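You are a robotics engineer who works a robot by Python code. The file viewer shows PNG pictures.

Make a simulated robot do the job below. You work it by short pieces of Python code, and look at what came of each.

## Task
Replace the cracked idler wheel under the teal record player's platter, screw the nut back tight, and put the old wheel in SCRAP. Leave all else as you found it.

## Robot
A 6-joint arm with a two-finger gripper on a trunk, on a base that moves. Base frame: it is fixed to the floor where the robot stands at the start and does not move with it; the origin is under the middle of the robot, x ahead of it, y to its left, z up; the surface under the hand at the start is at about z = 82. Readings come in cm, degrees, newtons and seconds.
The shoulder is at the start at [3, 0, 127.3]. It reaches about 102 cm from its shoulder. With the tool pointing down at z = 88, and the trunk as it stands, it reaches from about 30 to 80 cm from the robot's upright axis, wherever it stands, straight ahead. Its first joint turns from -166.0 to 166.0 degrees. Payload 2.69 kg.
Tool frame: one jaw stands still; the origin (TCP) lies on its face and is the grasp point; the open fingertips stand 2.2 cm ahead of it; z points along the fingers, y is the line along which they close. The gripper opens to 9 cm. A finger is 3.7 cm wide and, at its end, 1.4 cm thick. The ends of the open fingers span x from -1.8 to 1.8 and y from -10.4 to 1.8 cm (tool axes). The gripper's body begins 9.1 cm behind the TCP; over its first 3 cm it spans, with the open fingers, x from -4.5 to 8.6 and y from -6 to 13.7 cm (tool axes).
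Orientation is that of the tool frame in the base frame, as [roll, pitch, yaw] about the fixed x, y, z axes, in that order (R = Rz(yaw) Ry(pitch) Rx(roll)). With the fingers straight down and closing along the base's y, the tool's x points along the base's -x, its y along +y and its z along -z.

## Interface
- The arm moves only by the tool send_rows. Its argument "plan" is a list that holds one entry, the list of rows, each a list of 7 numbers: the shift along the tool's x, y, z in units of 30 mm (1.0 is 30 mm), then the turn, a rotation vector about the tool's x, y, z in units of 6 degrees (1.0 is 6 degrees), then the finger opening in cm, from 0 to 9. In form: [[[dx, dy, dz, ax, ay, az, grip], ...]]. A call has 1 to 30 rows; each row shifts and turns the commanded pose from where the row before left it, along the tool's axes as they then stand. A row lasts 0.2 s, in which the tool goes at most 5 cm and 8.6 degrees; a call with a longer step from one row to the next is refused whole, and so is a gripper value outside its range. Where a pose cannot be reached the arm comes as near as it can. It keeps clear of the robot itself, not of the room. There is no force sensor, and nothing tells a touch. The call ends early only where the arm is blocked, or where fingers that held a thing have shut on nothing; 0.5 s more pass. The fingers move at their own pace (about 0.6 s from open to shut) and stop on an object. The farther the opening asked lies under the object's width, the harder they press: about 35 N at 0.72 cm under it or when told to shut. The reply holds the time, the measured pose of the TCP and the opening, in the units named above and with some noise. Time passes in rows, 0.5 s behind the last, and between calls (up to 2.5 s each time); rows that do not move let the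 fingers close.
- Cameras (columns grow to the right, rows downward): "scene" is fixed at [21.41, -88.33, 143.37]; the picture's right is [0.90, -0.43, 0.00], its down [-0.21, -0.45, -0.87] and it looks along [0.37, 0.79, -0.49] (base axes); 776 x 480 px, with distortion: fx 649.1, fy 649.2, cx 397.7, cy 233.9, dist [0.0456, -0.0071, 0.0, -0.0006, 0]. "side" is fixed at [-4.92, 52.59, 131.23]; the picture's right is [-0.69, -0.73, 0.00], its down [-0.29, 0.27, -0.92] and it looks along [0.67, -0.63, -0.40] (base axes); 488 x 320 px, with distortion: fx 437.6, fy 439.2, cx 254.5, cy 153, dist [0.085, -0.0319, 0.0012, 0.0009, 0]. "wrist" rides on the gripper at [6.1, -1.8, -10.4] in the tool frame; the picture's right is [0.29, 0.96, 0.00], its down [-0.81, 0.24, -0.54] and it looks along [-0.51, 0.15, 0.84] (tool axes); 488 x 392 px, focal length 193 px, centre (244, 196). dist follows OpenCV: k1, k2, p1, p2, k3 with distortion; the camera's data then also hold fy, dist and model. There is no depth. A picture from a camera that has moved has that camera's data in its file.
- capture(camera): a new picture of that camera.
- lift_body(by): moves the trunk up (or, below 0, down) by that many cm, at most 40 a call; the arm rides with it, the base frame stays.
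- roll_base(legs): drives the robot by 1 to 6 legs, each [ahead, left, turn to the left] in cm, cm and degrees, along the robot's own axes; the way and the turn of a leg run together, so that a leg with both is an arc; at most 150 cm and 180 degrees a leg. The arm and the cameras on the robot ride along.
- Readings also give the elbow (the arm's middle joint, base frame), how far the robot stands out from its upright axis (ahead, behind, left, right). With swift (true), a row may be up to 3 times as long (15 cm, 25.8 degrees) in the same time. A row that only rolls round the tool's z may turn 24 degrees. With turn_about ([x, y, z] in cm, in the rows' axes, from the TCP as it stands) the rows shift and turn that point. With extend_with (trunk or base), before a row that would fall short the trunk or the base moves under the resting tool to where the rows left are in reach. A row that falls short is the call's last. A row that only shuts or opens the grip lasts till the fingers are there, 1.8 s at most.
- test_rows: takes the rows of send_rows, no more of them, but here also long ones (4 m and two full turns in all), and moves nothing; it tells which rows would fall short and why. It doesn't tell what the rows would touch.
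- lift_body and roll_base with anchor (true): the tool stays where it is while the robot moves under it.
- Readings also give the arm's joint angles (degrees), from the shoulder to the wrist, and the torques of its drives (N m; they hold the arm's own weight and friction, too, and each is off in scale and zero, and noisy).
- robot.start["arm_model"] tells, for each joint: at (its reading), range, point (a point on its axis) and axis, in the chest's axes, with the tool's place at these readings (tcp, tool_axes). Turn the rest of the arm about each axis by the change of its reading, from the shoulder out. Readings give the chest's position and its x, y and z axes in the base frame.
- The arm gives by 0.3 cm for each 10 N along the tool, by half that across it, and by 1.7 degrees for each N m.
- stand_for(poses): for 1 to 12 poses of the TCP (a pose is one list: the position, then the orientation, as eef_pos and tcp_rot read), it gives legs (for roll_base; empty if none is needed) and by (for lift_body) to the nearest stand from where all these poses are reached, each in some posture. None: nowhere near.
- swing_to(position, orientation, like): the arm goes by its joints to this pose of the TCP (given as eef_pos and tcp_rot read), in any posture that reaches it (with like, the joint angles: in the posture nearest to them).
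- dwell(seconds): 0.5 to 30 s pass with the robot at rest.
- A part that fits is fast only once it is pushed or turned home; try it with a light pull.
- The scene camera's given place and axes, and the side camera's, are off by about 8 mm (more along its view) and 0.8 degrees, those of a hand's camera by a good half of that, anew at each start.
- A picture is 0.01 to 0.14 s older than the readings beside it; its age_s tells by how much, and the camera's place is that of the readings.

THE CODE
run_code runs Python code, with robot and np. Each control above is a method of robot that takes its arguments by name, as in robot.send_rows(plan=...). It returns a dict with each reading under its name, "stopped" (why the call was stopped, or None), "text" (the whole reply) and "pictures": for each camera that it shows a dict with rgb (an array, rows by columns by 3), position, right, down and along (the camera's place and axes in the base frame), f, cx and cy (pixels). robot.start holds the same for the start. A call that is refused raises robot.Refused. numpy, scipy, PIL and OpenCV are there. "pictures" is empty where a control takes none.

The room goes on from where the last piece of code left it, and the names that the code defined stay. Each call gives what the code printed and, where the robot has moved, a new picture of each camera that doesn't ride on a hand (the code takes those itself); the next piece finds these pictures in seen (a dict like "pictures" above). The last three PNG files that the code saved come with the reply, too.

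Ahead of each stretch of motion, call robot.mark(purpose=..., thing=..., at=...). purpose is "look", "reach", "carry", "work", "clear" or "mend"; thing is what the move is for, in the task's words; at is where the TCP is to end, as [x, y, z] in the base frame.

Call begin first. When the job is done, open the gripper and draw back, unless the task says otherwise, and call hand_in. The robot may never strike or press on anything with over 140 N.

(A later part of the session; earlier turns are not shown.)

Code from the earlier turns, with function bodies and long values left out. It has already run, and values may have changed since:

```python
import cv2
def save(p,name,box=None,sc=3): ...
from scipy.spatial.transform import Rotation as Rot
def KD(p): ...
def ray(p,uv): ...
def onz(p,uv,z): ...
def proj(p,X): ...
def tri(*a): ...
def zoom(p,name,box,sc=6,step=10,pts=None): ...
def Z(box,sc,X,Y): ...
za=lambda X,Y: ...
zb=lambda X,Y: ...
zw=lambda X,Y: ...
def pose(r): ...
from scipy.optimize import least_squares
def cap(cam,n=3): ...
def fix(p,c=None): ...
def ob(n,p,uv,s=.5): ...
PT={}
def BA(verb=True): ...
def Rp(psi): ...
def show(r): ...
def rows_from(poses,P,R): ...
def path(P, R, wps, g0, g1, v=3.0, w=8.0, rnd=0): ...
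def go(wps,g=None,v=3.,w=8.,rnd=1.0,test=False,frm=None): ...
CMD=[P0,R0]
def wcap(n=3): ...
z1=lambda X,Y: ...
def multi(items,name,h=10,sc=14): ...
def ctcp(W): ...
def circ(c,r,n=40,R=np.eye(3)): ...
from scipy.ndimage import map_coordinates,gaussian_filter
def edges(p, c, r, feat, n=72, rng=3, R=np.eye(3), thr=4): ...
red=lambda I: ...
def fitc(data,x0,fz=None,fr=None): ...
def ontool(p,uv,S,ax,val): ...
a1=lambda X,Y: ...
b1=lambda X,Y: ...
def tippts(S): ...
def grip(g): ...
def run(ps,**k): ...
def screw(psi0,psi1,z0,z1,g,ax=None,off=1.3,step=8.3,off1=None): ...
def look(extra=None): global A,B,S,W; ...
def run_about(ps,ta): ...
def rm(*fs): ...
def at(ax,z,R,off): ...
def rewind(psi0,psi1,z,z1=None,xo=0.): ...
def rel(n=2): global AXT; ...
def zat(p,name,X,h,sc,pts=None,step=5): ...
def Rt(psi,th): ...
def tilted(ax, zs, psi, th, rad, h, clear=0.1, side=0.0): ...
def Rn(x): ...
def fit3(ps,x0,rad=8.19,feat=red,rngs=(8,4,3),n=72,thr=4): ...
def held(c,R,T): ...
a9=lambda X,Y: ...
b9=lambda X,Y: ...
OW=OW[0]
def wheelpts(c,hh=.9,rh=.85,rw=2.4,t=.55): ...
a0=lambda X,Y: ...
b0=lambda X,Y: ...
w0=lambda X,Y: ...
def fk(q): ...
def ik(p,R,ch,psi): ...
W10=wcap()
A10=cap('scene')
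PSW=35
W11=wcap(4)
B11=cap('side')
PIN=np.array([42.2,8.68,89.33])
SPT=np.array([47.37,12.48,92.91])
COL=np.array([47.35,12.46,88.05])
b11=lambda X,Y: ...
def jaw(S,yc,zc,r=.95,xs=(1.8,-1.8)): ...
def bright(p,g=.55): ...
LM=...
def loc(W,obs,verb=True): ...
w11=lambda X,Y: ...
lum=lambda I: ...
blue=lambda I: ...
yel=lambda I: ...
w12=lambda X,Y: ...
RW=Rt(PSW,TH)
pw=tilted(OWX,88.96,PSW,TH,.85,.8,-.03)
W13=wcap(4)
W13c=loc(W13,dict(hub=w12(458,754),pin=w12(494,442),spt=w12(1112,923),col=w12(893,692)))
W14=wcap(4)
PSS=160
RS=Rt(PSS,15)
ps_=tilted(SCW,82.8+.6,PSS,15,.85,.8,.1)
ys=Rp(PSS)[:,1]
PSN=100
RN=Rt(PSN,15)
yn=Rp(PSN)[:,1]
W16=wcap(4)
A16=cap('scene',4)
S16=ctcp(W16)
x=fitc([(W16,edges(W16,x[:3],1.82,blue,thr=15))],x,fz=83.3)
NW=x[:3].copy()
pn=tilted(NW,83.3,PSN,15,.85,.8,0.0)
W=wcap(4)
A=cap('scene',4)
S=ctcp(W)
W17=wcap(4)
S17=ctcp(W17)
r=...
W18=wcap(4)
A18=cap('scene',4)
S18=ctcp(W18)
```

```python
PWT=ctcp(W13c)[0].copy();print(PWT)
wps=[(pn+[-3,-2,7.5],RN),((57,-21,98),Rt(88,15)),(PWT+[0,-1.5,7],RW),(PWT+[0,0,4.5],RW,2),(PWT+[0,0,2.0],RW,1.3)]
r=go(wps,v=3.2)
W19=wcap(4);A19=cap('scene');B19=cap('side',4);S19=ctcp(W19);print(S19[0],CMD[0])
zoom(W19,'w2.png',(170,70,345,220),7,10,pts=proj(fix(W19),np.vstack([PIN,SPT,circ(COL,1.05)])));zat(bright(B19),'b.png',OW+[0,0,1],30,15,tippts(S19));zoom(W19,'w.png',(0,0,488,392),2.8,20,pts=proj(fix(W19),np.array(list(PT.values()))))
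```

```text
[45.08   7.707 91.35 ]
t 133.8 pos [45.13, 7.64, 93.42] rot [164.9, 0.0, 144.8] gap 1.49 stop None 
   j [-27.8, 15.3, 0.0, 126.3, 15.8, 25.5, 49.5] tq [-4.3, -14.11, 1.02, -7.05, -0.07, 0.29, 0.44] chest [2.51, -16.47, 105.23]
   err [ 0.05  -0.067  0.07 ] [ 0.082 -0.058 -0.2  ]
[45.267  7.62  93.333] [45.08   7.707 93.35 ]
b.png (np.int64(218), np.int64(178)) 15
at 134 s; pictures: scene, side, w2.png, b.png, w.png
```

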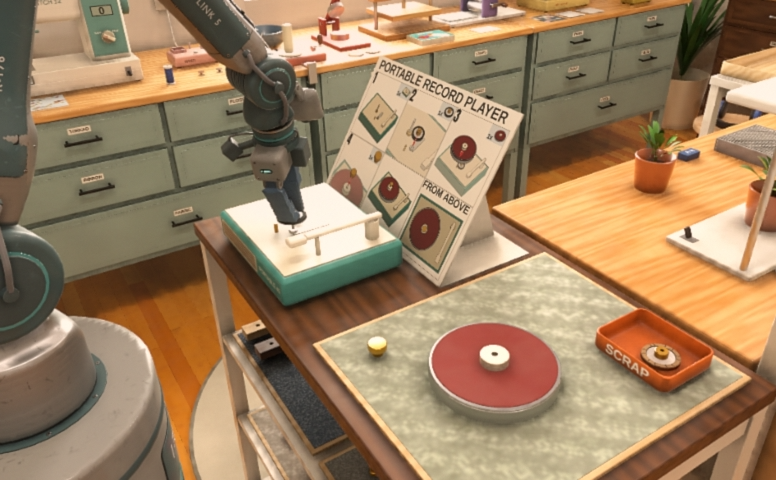

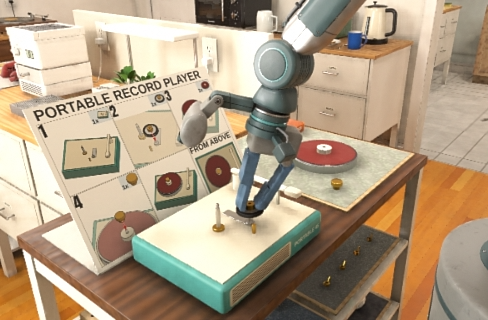

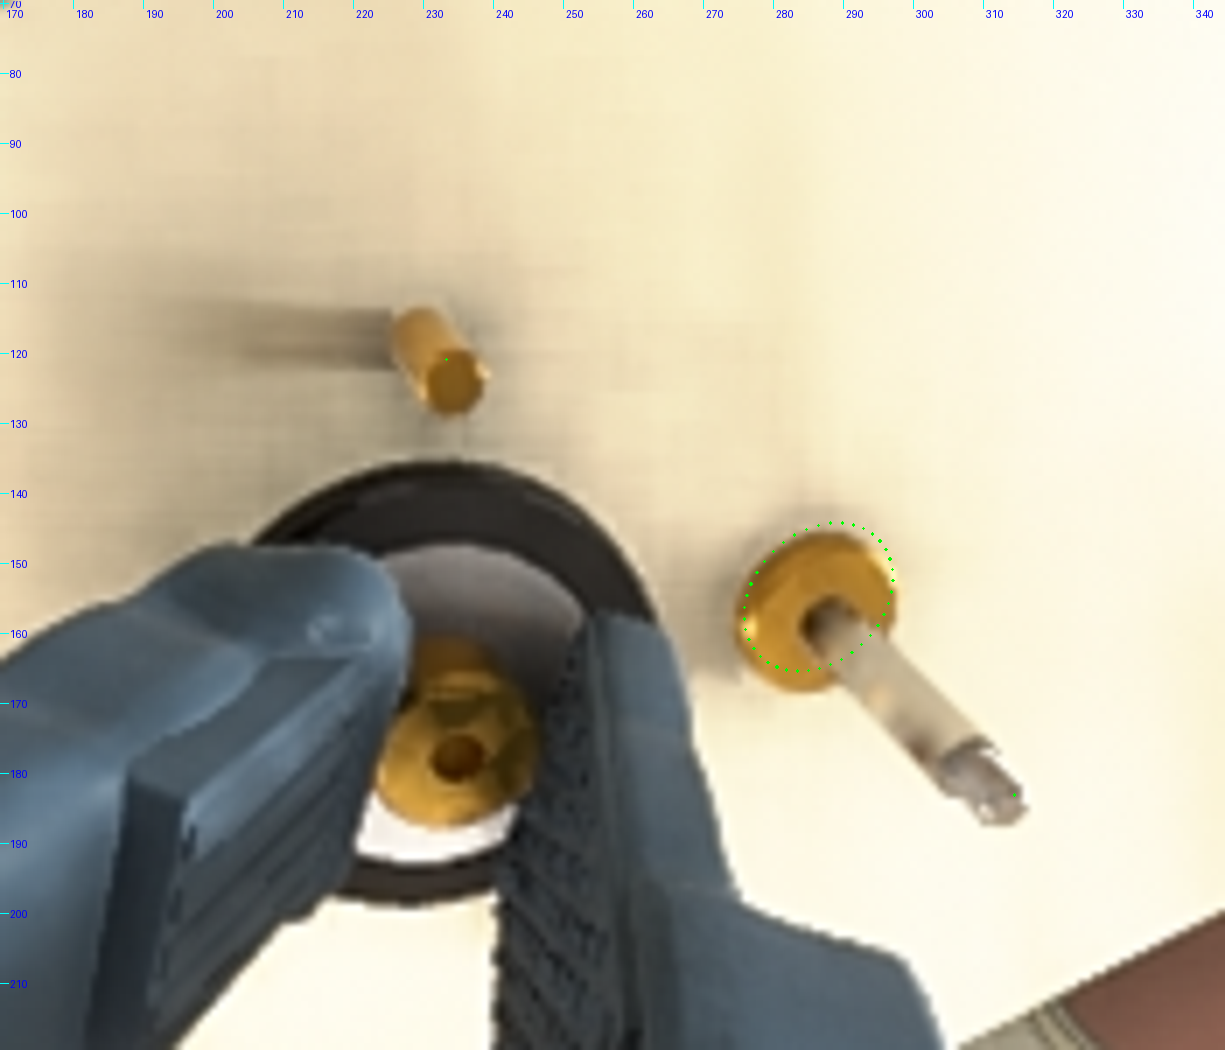

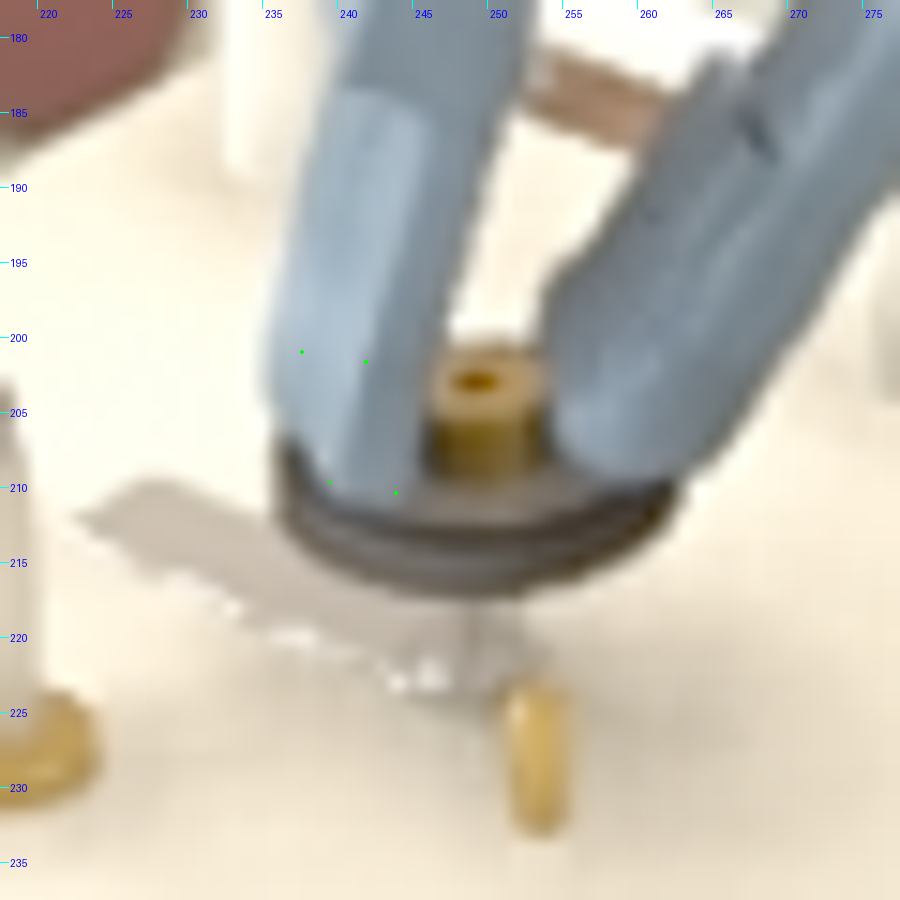

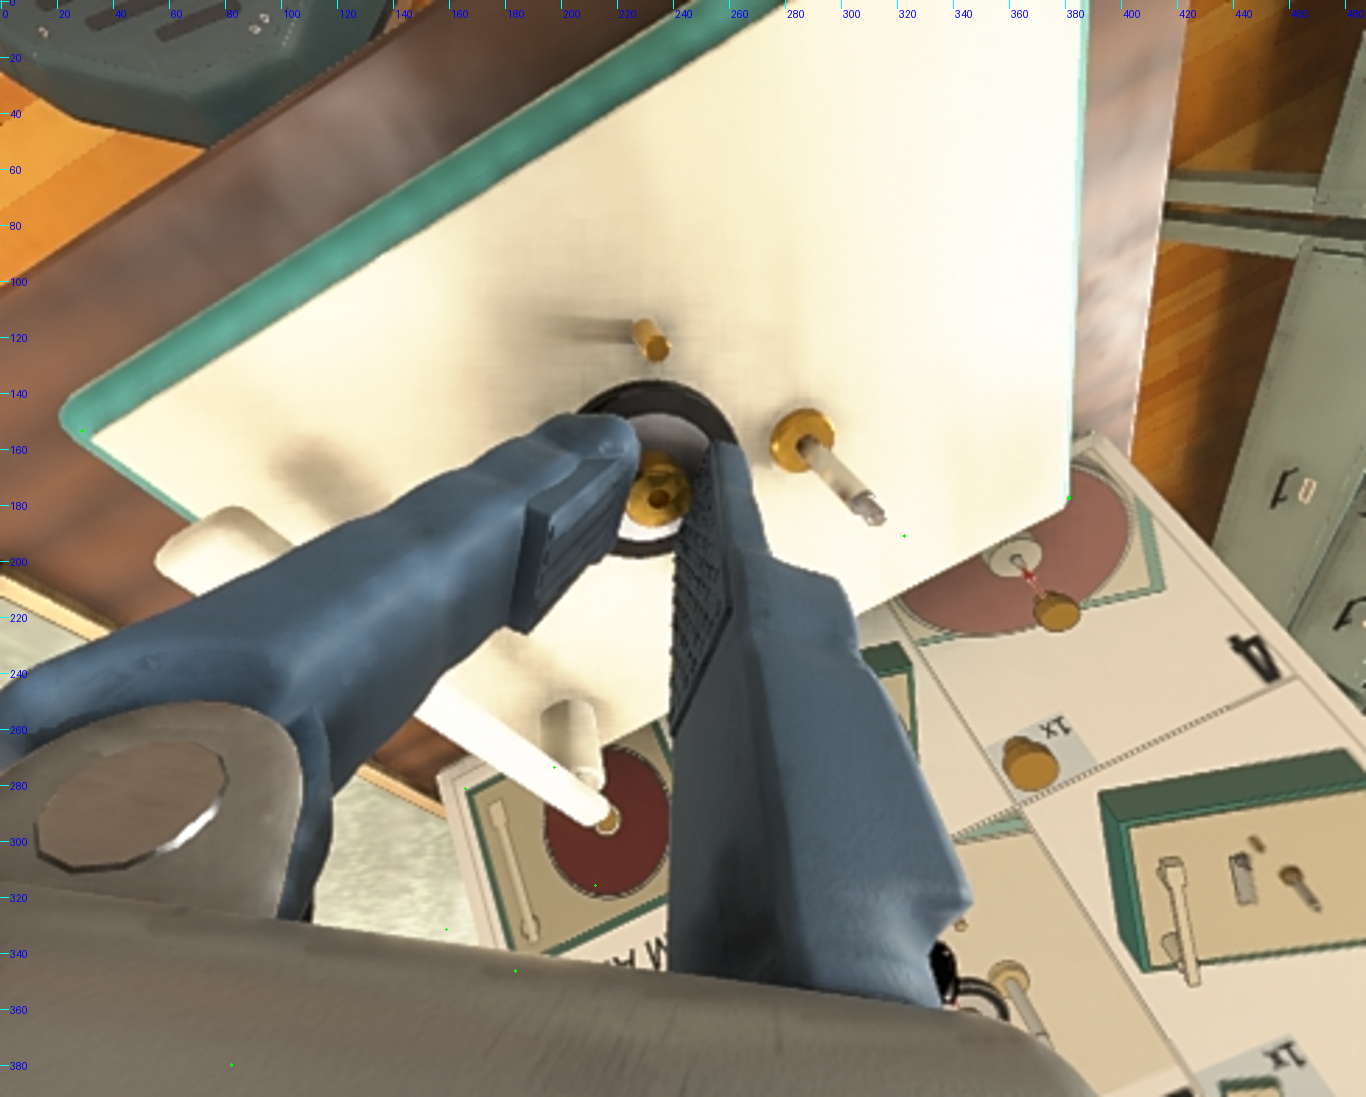

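```python
def blob(W,X,h):
    u,v=np.round(proj(fix(W),X)[0]).astype(int);I=W['rgb'][v-h:v+h,u-h:u+h].astype('float32');I=cv2.resize(I,None,fx=6,fy=6,interpolation=cv2.INTER_CUBIC)
    m=((I[...,0]-I[...,2])/(I[...,0]+1)>.48)&(I[...,0]>70)&(I[...,1]/(I[...,0]+1)>.62)
    n,lab,st,_=cv2.connectedComponentsWithStats(m.astype('uint8'));k=1+st[1:,4].argmax();pts=np.argwhere(lab==k)[:,::-1].astype('int32');M=cv2.moments(cv2.convexHull(pts))
    return np.array([u-h+(M['m10']/M['m00']+.5)/6-.5,v-h+(M['m01']/M['m00']+.5)/6-.5]),M['m00']/36
def lineedges(W,a,b,rng=5):
    q=fix(W);X=a+(b-a)*np.linspace(.03,.97,60)[:,None];U=proj(q,X);ok=(U[:,0]>8)&(U[:,0]<480)&(U[:,1]>8)&(U[:,1]<320);U=U[ok]
    if len(U)<3:return np.zeros((0,2))
    t=U[-1]-U[0];nn=np.array([t[1],-t[0]])/np.linalg.norm(t);c=proj(q,np.mean([PT[k] for k in('dFL','dFR','dBL','dBR')],0))[0]
    if (U[0]-c)@nn<0:nn=-nn
    F=gaussian_filter(W['rgb'][...,0].astype(float),.5);s=np.arange(-rng,rng+.01,.1);out=[]
    for u in U:
        v=map_coordinates(F,[u[1]+s*nn[1],u[0]+s*nn[0]],order=1);g=-np.gradient(gaussian_filter(v,5,mode='nearest'))*10;i=g.argmax()
        if g[i]>15 and 5<i<len(s)-6:out.append(u+s[i]*nn)
    return np.array(out).reshape(-1,2)
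LM['pinc']=np.array([42.2,8.69,88.5]);LM['colc']=np.array([47.35,12.46,87.85])
def mkW(W,x):
    q=dict(W);Q=Rot.from_rotvec(np.radians(x[3:])).as_matrix();q['position']=W['position']+x[:3]
    for k in('right','down','along'):q[k]=Q@W[k]
    return q
def loc2(W,use=('pinc','colc'),lines=(('dFR','dFL'),('dFL','dBL'))):
    obs={n:blob(W,LM[n],11 if n=='pinc' else 18) for n in use};L=[(PT[a],PT[b],lineedges(W,PT[a],PT[b])) for a,b in lines]
    def f(x):
        q=fix(mkW(W,x));r=[(proj(q,LM[n])[0]-o[0])/.3 for n,o in obs.items()]
        for a,b,U in L:
            N=np.cross(a-q['position'],b-q['position']);l=np.array([N@q['right'],N@q['down'],N@q['along']]);l/=np.linalg.norm(l[:2])
            r.append(((U-[q['cx'],q['cy']])@l[:2]+q['f']*l[2])/1.2)
        return np.concatenate(r+[x[:3]/.3,x[3:]/.08])
    S=least_squares(f,np.zeros(6),loss='soft_l1');Wc=mkW(W,S.x)
    print('loc2',S.x,'res',(S.fun[:2*len(use)]*.3).round(2),'areas',[round(o[1]) for o in obs.values()],[len(l[2]) for l in L],'tcp',ctcp(Wc)[0]);return Wc
def hubw(Wc,uv,zt=1.27):
    S=ctcp(Wc);t=ontool(Wc,uv,S,2,zt);return S[0]+S[1]@t
def hole(W,uv=(235,177.5)):
    u,v=np.round(uv).astype(int);I=W['rgb'][v-6:v+7,u-6:u+7,0].astype('float32');I=cv2.resize(I,None,fx=8,fy=8,interpolation=cv2.INTER_CUBIC);m=I<(I[44:60,44:60].mean()*.6+np.percentile(I,60)*.4)
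    yy,xx=np.nonzero(m);k=np.hypot(xx-52,yy-52)<38;return np.array([u-6+(xx[k].mean()+.5)/8-.5,v-6+(yy[k].mean()+.5)/8-.5])
for Wx,use in((W13,('colc',)),(W14,('colc',)),(W19,('colc',)),(W14,('pinc','colc')),(W19,('pinc','colc'))):
    Wc=loc2(Wx,use);print('   hole px',hole(Wx),'hub',hubw(Wc,hole(Wx)))
```

```text
loc2 [-0.192  0.05  -0.101  0.02   0.054 -0.007] res [-0.48 -0.16] areas [463] [21, 48] tcp [45.166  7.771 91.207]
   hole px [235.253 177.259] hub [44.845  7.438 89.771]
loc2 [-0.192  0.017 -0.1    0.01   0.074 -0.029] res [-0.25 -0.11] areas [425] [16, 45] tcp [45.204  7.818 92.118]
   hole px [235.349 177.337] hub [44.889  7.487 90.686]
loc2 [-0.191  0.075 -0.02  -0.002  0.126 -0.048] res [-0.08 -0.05] areas [379] [29, 47] tcp [45.055  7.688 93.297]
   hole px [235.603 178.036] hub [44.798  7.363 91.87 ]
loc2 [-0.207 -0.011 -0.096  0.027  0.059  0.013] res [-0.42 -0.23 -0.09 -0.07] areas [135, 425] [16, 45] tcp [45.191  7.799 92.124]
   hole px [235.349 177.337] hub [44.876  7.468 90.691]
loc2 [-0.207  0.057 -0.029  0.015  0.091 -0.016] res [-0.57 -0.37  0.02  0.01] areas [118, 379] [29, 47] tcp [45.045  7.677 93.293]
   hole px [235.603 178.036] hub [44.788  7.352 91.866]
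at 134 s; pictures: none, as the robot has not moved
```

```python
HUBT=np.array([44.84,7.42,89.77])
def hubnow():
    global W,Wc
    W=wcap(4);Wc=loc2(W,('colc',));h=hubw(Wc,hole(W));print('   hole px',hole(W),'hub',h,'off',h-HUBT);return h
p=CMD[0].copy();d=np.array([.045,.06,0])
r=run([(p+d+[0,0,-.4],RW,0.),(p+d+[0,0,-.8],RW,0.)]);h=hubnow()
```

```text
t 134.6 pos [45.49, 7.75, 92.46] rot [165.0, 0.0, 144.8] gap 1.49 stop None 
   j [-27.8, 16.6, 0.0, 126.4, 16.5, 24.3, 48.7] tq [-4.15, -13.51, 0.84, -5.95, -0.11, 0.23, 0.69] chest [2.52, -16.47, 105.23]
   err [ 0.365 -0.017 -0.09 ] [ 0.  -0.  -0.2]
loc2 [-0.041  0.003 -0.069 -0.008  0.081  0.012] res [-0.02 -0.02] areas [418] [41, 49] tcp [45.229  7.738 92.455]
   hole px [235.097 177.889] hub [44.949  7.381 91.02 ] off [ 0.109 -0.039  1.25 ]
at 135 s; pictures: scene, side
```

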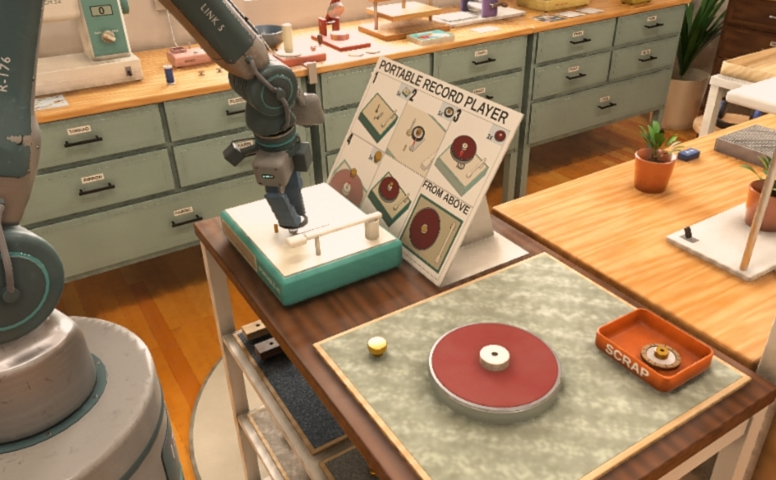

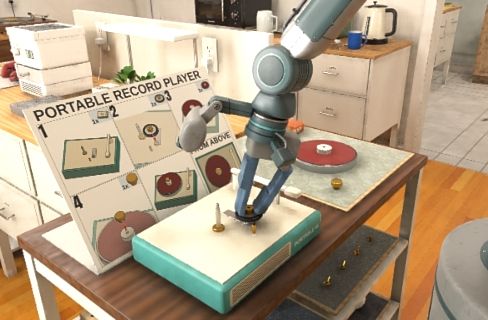

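```python
p=CMD[0].copy();d=np.array([-.1,.05,0])
r=run([(p+d+[0,0,-.1],RW,0.),(p+d+[0,0,-.3],RW,0.),(p+d+[0,0,-.5],RW,0.)]);h=hubnow()
B=cap('side',4);zoom(W,'w2.png',(170,70,345,220),7,10);zat(bright(B),'b.png',OW+[0,0,1],30,15)
```

```text
t 135.7 pos [45.35, 7.83, 92.03] rot [165.0, 0.1, 144.8] gap 1.49 stop None 
   j [-28.0, 17.0, 0.0, 126.6, 16.7, 23.7, 48.6] tq [-4.92, -13.98, 0.56, -5.64, 0.2, 0.2, 0.5] chest [2.51, -16.49, 105.23]
   err [ 0.325  0.013 -0.02 ] [-0.058 -0.082 -0.2  ]
loc2 [-0.104 -0.063 -0.108 -0.004  0.094  0.035] res [-0.1  -0.05] areas [431] [41, 49] tcp [45.122  7.815 92.021]
   hole px [235.216 177.895] hub [44.846  7.467 90.587] off [0.006 0.047 0.817]
b.png (np.int64(218), np.int64(178)) 15
at 136 s; pictures: scene, side, w2.png, b.png
```

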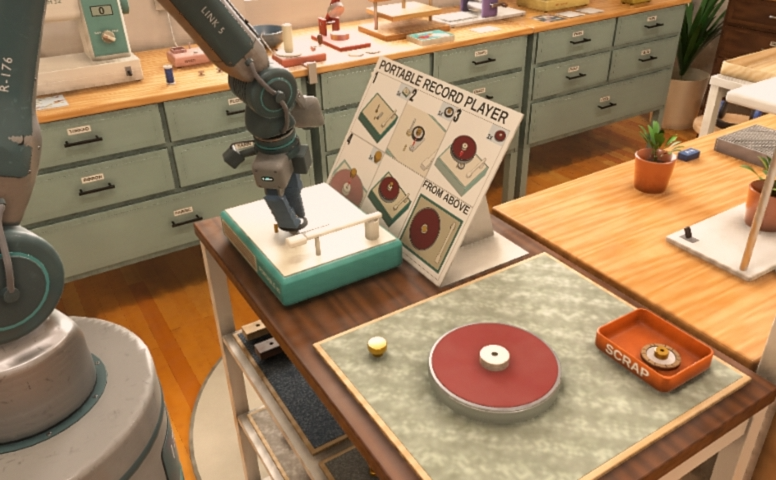

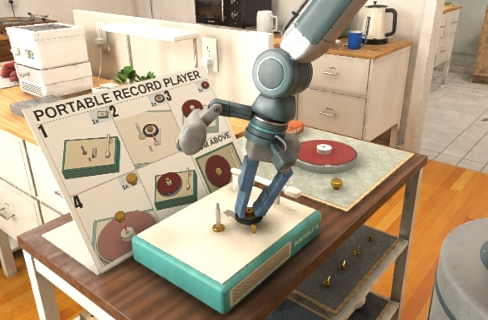

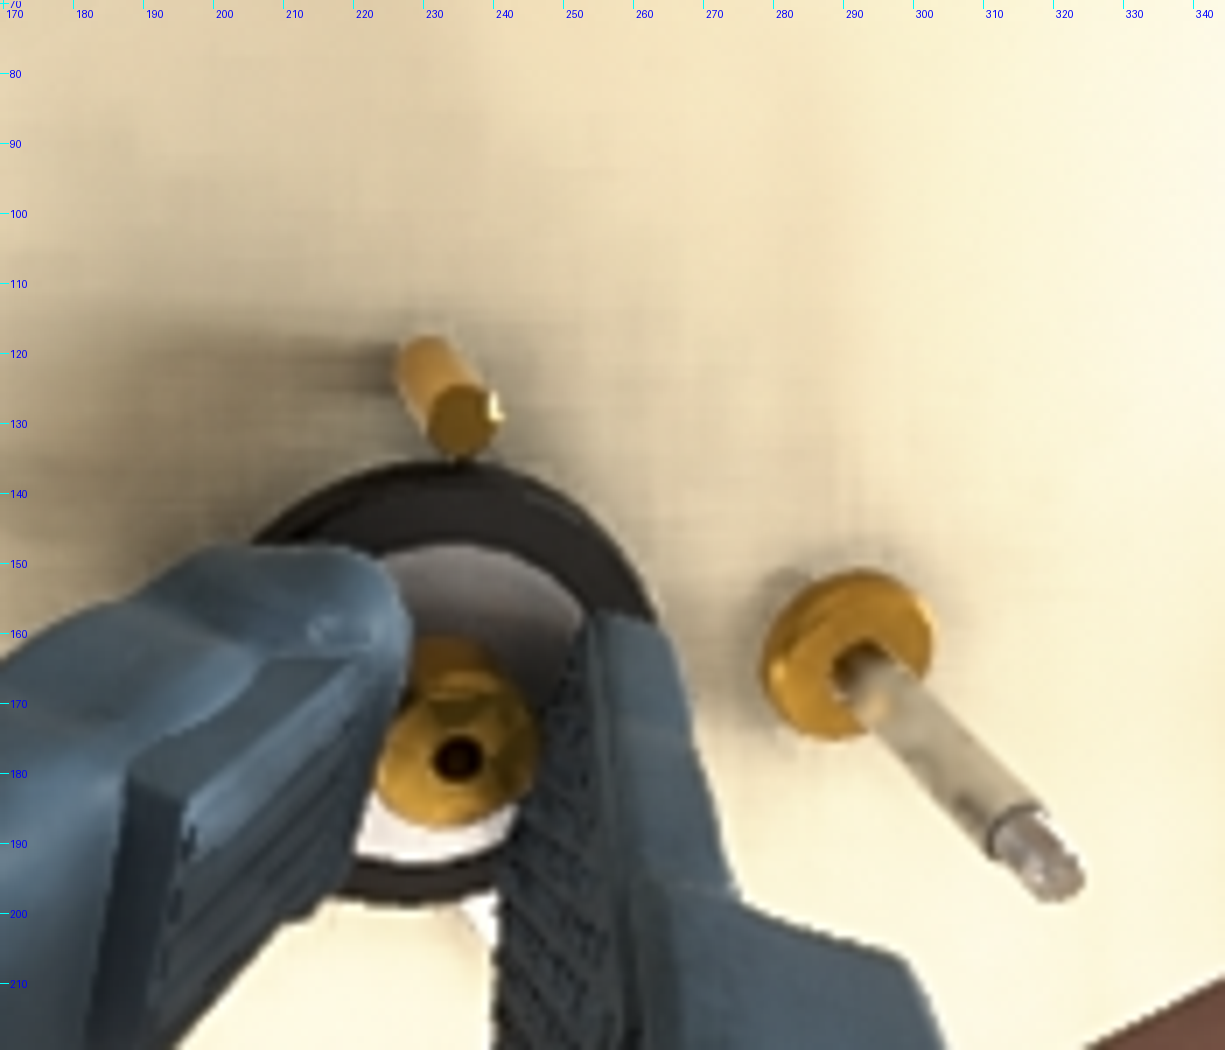

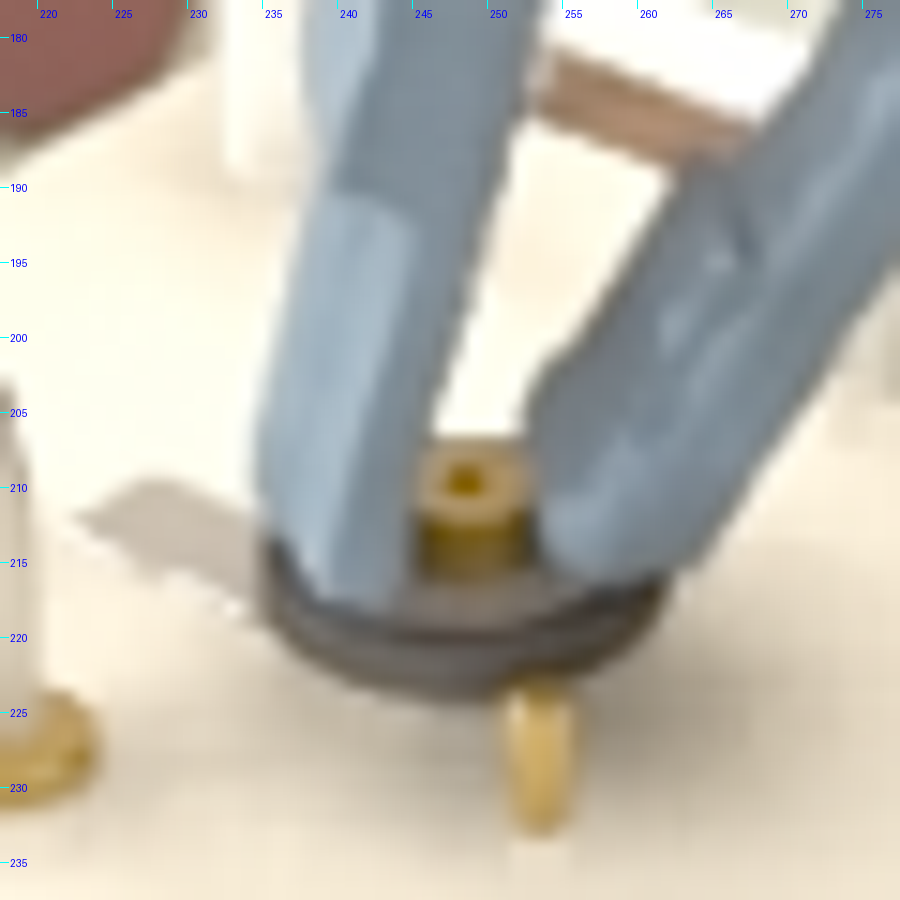

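```python
robot.mark(purpose='work',thing='new idler wheel',at=[float(v) for v in pw])
p=CMD[0].copy();d=np.array([-.02,-.04,0])
r=run([(p+d+[0,0,-dz],RW,0.) for dz in(.25,.5,.75,.95,1.15)]);h=hubnow()
B=cap('side',4);zoom(W,'w2.png',(170,70,345,220),7,10);zat(bright(B),'b.png',OW+[0,0,1],30,15)
```

```text
t 136.9 pos [45.41, 7.75, 91.17] rot [164.9, 0.1, 144.8] gap 1.49 stop None 
   j [-28.0, 18.0, 0.0, 126.9, 17.7, 22.3, 47.5] tq [-4.22, -10.8, 1.08, -2.94, -0.3, 0.54, 0.69] chest [2.49, -16.67, 105.21]
   err [ 0.405 -0.027  0.27 ] [ 0.024 -0.139 -0.2  ]
loc2 [-0.147  0.082 -0.037  0.013  0.065  0.066] res [-0.27 -0.12] areas [460] [40, 49] tcp [45.103  7.798 91.251]
   hole px [235.289 177.99 ] hub [44.838  7.453 89.818] off [-0.002  0.033  0.048]
b.png (np.int64(218), np.int64(178)) 15
at 137 s; pictures: scene, side, w2.png, b.png
```

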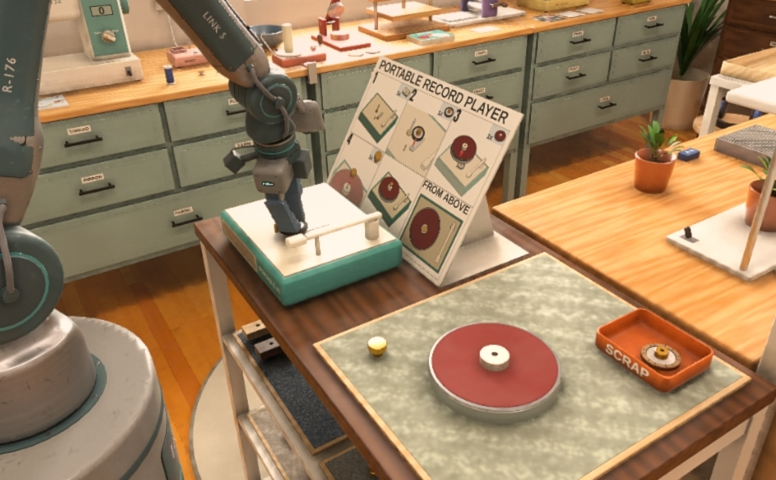

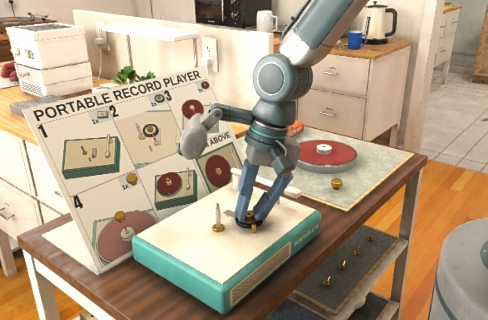

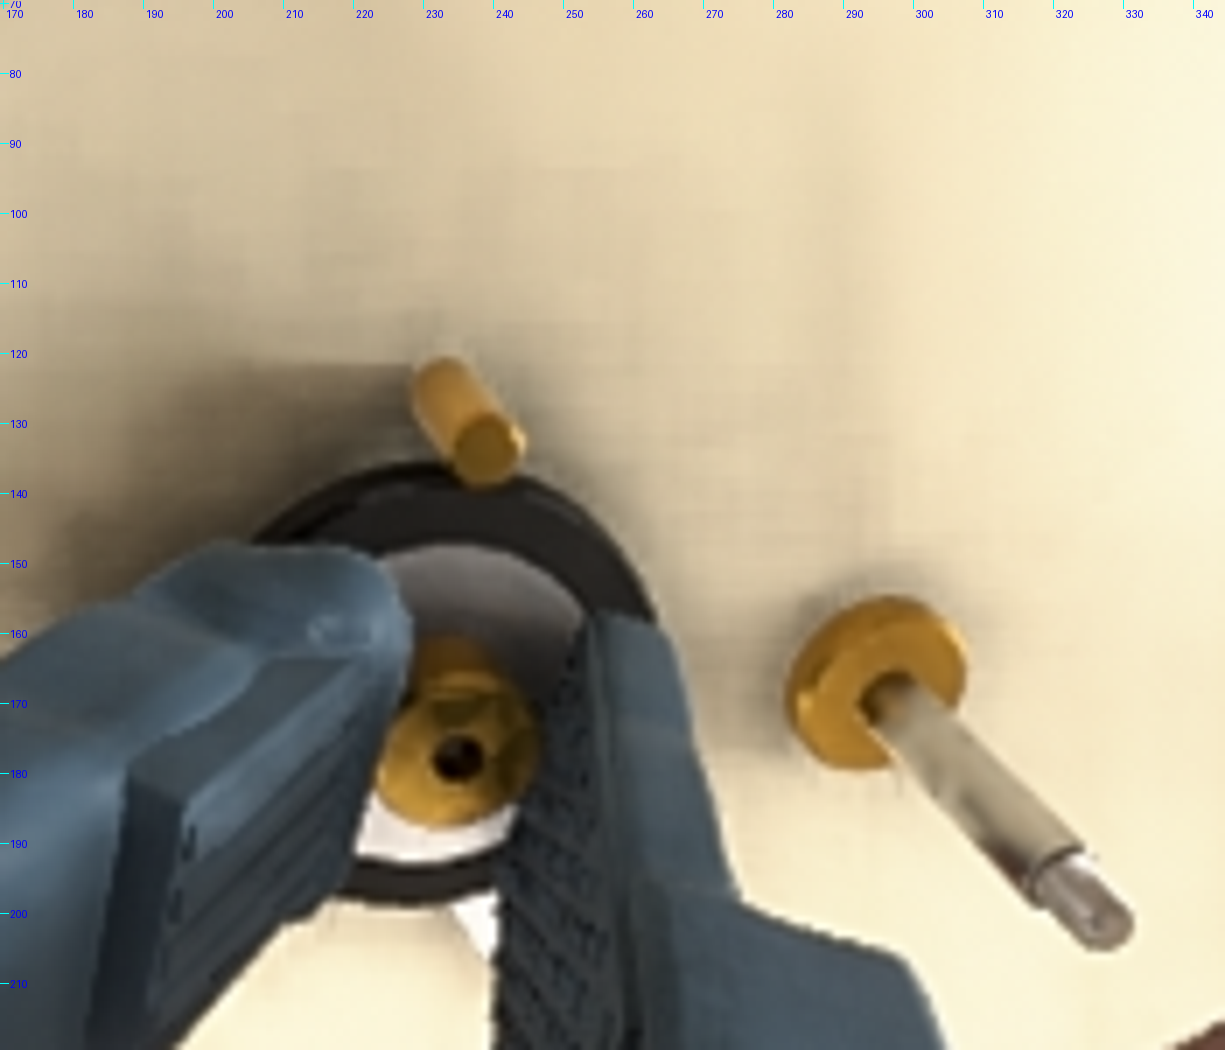

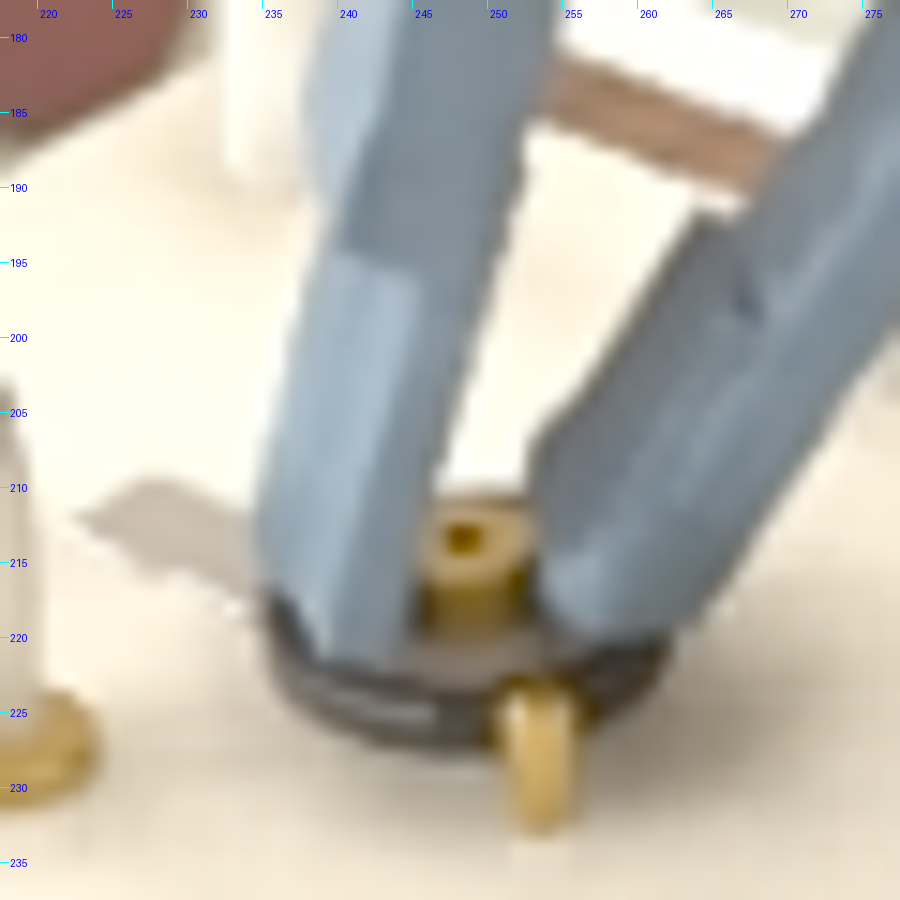

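```python
p=CMD[0].copy()
r=run([(p+[0,0,-.3],RW,0.)]);h=hubnow();Wp=W
r=run([(p+[0,0,.15],RW,0.),(p+[0,0,.5],RW,0.)]);h=hubnow()
```

```text
t 137.3 pos [45.41, 7.75, 91.16] rot [164.6, 0.1, 144.9] gap 1.49 stop None 
   j [-27.9, 18.0, 0.0, 127.0, 18.2, 22.1, 47.0] tq [-3.49, -5.58, 0.47, -2.19, -0.33, 0.75, 0.48] chest [2.43, -16.59, 105.37]
   err [ 0.405 -0.027  0.56 ] [ 0.27  -0.312 -0.1  ]
loc2 [-0.087 -0.051 -0.009  0.01   0.052  0.06 ] res [-0.24 -0.09] areas [457] [40, 49] tcp [45.097  7.788 91.242]
   hole px [235.402 178.026] hub [44.84   7.455 89.809] off [-0.     0.035  0.039]
t 137.9 pos [45.42, 7.76, 91.17] rot [164.9, 0.1, 144.9] gap 1.49 stop None 
   j [-28.0, 17.9, 0.0, 126.9, 17.6, 22.6, 47.7] tq [-5.37, -14.76, 1.38, -6.06, 0.06, 0.36, 0.57] chest [2.61, -16.64, 105.21]
   err [ 0.415 -0.017 -0.23 ] [ 0.024 -0.139 -0.1  ]
loc2 [-0.082  0.01   0.015  0.009  0.055  0.096] res [-0.2  -0.09] areas [460] [40, 45] tcp [45.107  7.799 91.256]
   hole px [235.205 177.924] hub [44.832  7.449 89.822] off [-0.008  0.029  0.052]
at 138 s; pictures: scene, side
```

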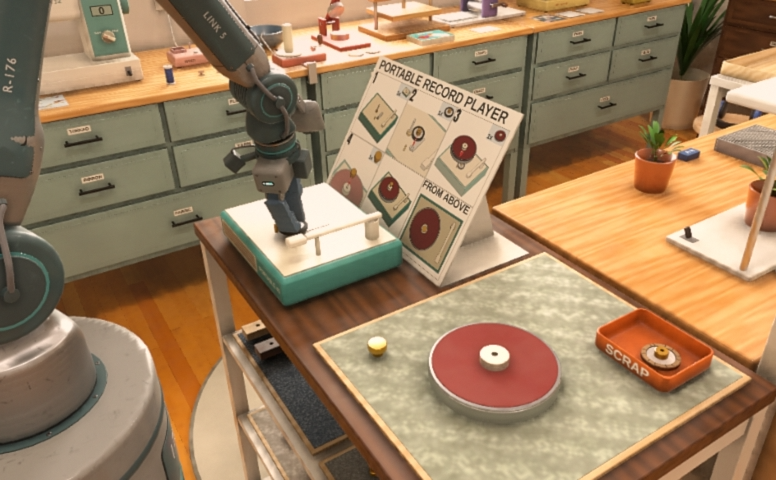

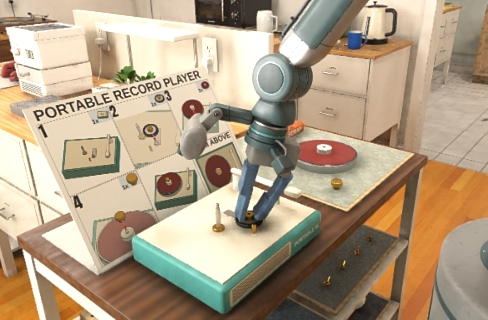

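```python
p=CMD[0].copy();yv=Rp(PSW)[:,1]
robot.mark(purpose='clear',thing='new idler wheel',at=[float(v) for v in p+[0,0,3]])
r=run([(p,RW,2.1),(p+yv*.12+[0,0,.5],RW,2.1),(p+yv*.3+[0,0,1.5],RW,2.6),(p+yv*.4+[0,0,2.6],RW,3.4)])
W20=wcap(4);B20=cap('side',4);Wc=loc2(W20,('colc',));print(fitc([(Wc,edges(Wc,OW-[0,0,.8],1.85,blue,thr=15))],[*OW[:2],88.96,1.85],fz=88.96))
Wc=loc2(W11,('colc',));print(fitc([(Wc,edges(Wc,OW-[0,0,.8],1.85,blue,thr=15))],[*OW[:2],88.96,1.85],fz=88.96))
zoom(W20,'w2.png',(170,70,320,200),8,10);zat(B20,'b.png',OW-[0,0,.8],22,20,wheelpts(OW));zat(B11,'b0.png',OW-[0,0,.8],22,20,wheelpts(OW))
```

```text
t 139.7 pos [45.61, 8.14, 93.99] rot [165.2, 0.1, 144.9] gap 3.43 stop None 
   j [-28.3, 15.4, 0.0, 124.9, 14.4, 27.1, 51.4] tq [-2.93, -13.57, 1.24, -5.72, 0.05, 0.22, 0.46] chest [2.6, -16.64, 105.23]
   err [ 0.375  0.035 -0.01 ] [-0.221  0.033 -0.1  ]
loc2 [-0.078  0.059 -0.032 -0.022  0.237  0.002] res [0.19 0.06] areas [379] [41, 50] tcp [45.425  8.199 93.953]
circle [44.773  7.412 88.96   1.831] n 67 mad 0.006
[44.773  7.412 88.96   1.831]
loc2 [-0.088  0.01  -0.024 -0.018  0.093  0.032] res [0.07 0.02] areas [357] [42, 50] tcp [45.115  8.228 93.802]
circle [44.786  7.37  88.96   1.82 ] n 62 mad 0.008
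[44.786  7.37  88.96   1.82 ]
b.png (np.int64(226), np.int64(195)) 20
b0.png (np.int64(226), np.int64(195)) 20
at 140 s; pictures: scene, side, w2.png, b.png, b0.png
```

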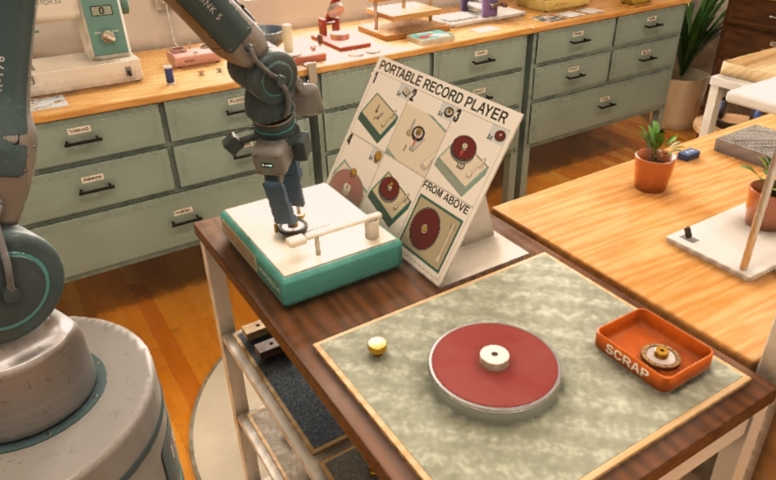

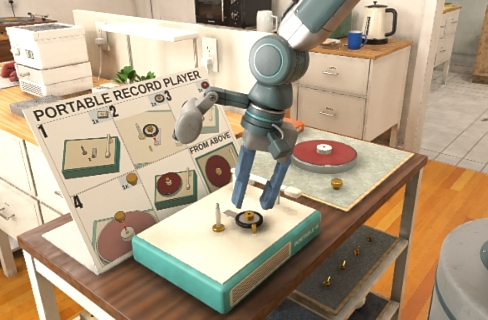

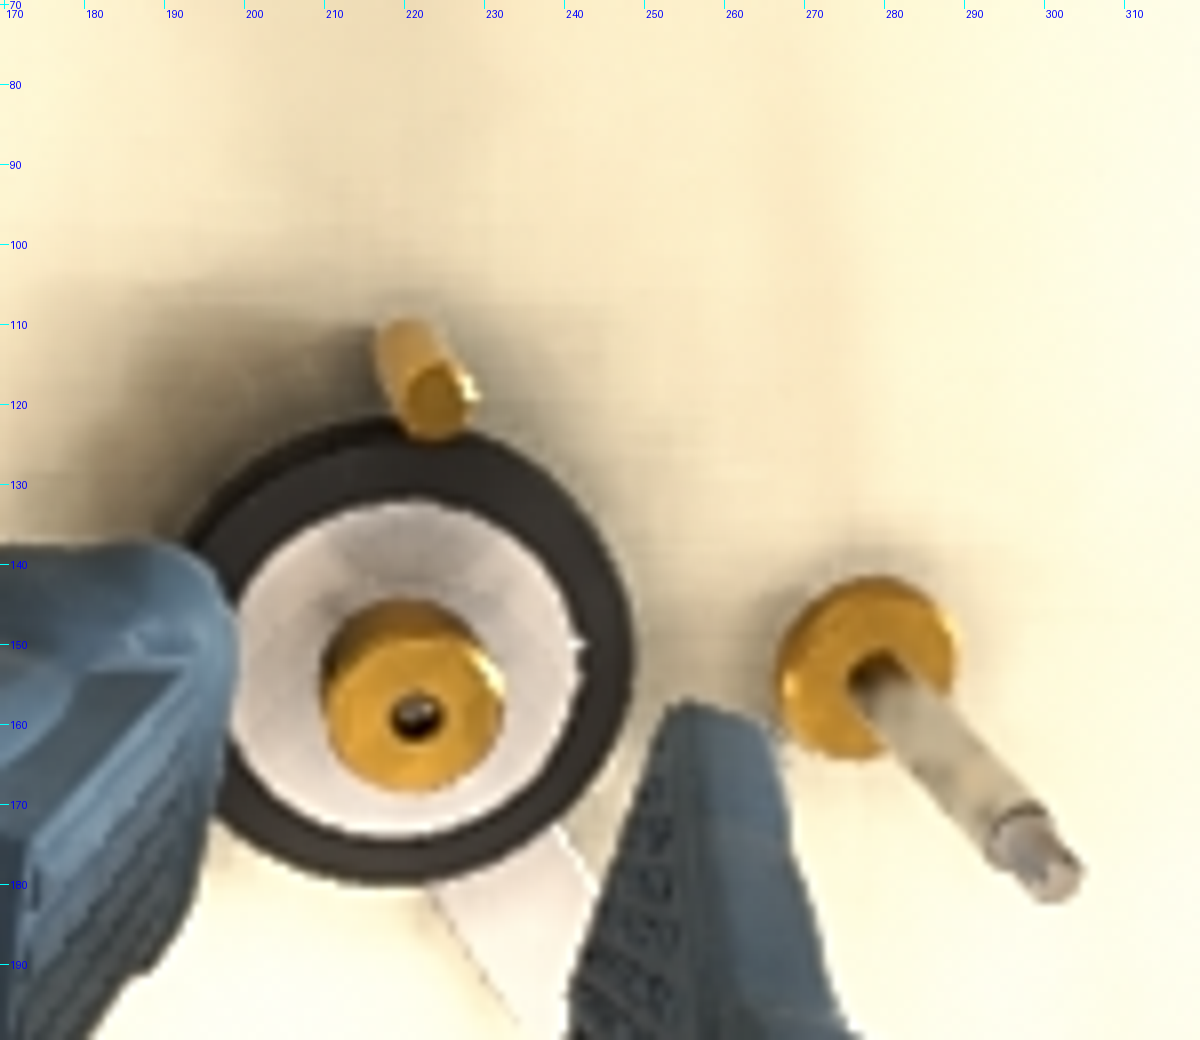

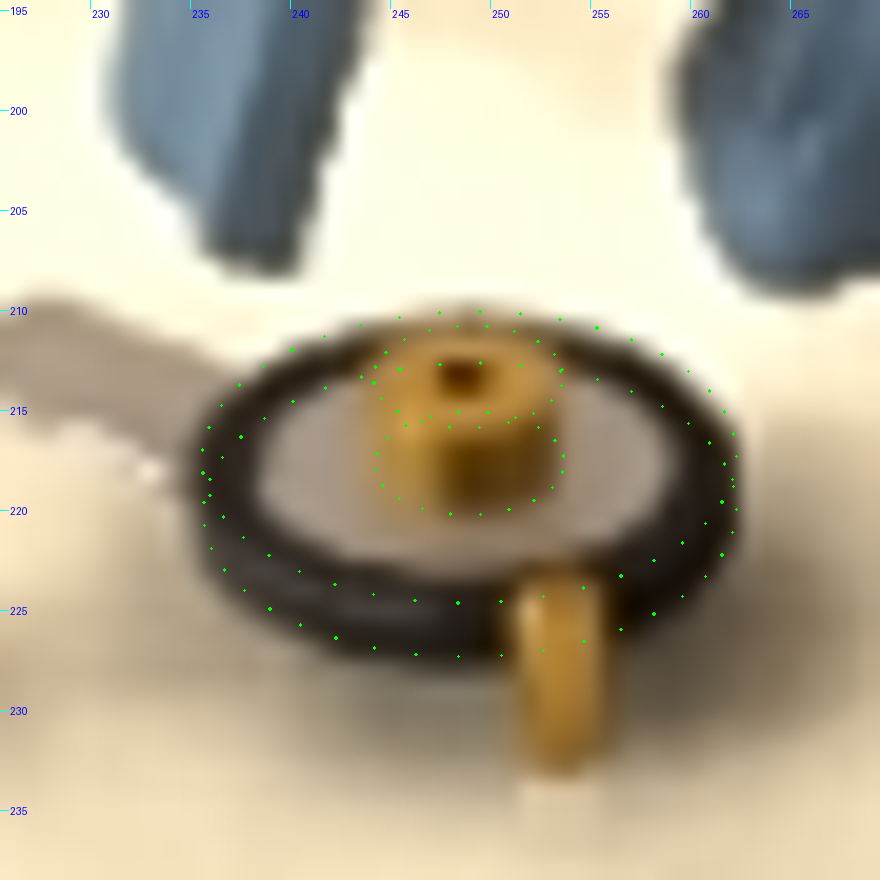

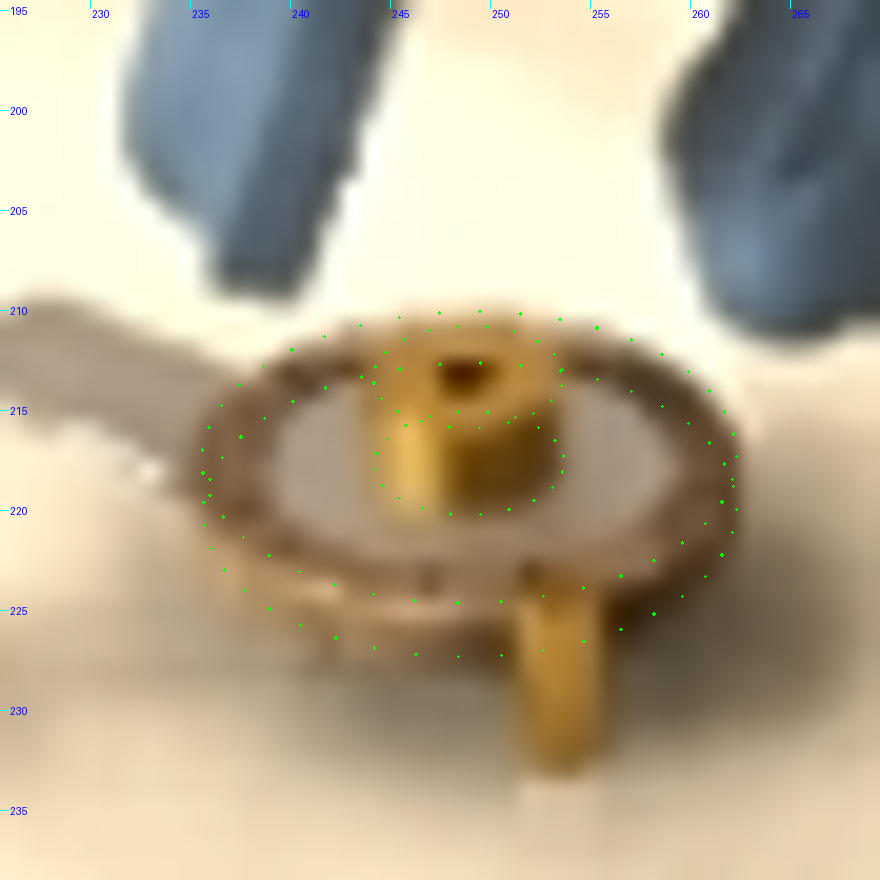

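```python
CMD[0]=CMD[0]+[.2,0,0]
PC=np.array([59.6,-32.9]);RG=Rt(100,6);yg=Rp(100)[:,1]
ph=tilted(PC,85.0,100,6,1.9,1.3,.1,.5)
robot.mark(purpose='reach',thing='platter',at=[float(v) for v in ph-yg*.5])
r=go([(CMD[0]+[.3,-1,4.3],Rt(42,14)),((55,-19,97),Rt(88,8)),(ph+[0,0,6],RG),(ph+[0,0,1.1],RG,2)],g=5.2)
def plat(x0):
    global W,S
    W=wcap(4);S=ctcp(W);x=fit3([W],x0);print('  ctcp',S[0],'cmd',CMD[0],'in tool',S[1].T@(x[:3]-S[0]));return x
x=plat([*PC,85,0,0]);x=fitc([(W,edges(W,x[:3],8.19,red))],[*x[:3],8.19],fr=8.19)
zoom(W,'w.png',(140,90,290,230),7,10)
```

```text
t 144.8 pos [61.88, -33.26, 88.33] rot [174.0, -0.3, 80.0] gap 5.21 stop None 
   j [16.9, 35.8, 0.0, 99.3, 1.6, 38.7, 81.9] tq [-4.26, -19.14, 1.65, -6.74, 0.01, 0.12, 0.49] chest [2.55, -16.78, 105.22]
   err [ 0.019  0.039 -0.058] [ 0.295 -0.052  0.   ]
  fit3 ['wrist'] [ 59.687 -32.806  84.949  -0.007   0.227] n 57 mad px 0.09
  ctcp [ 61.887 -33.322  88.243] cmd [ 61.861 -33.299  88.388] in tool [ 0.121 -2.59   3.039]
circle [ 59.67  -32.807  84.949   8.19 ] n 57 mad 0.007
at 145 s; pictures: scene, side, w.png
```

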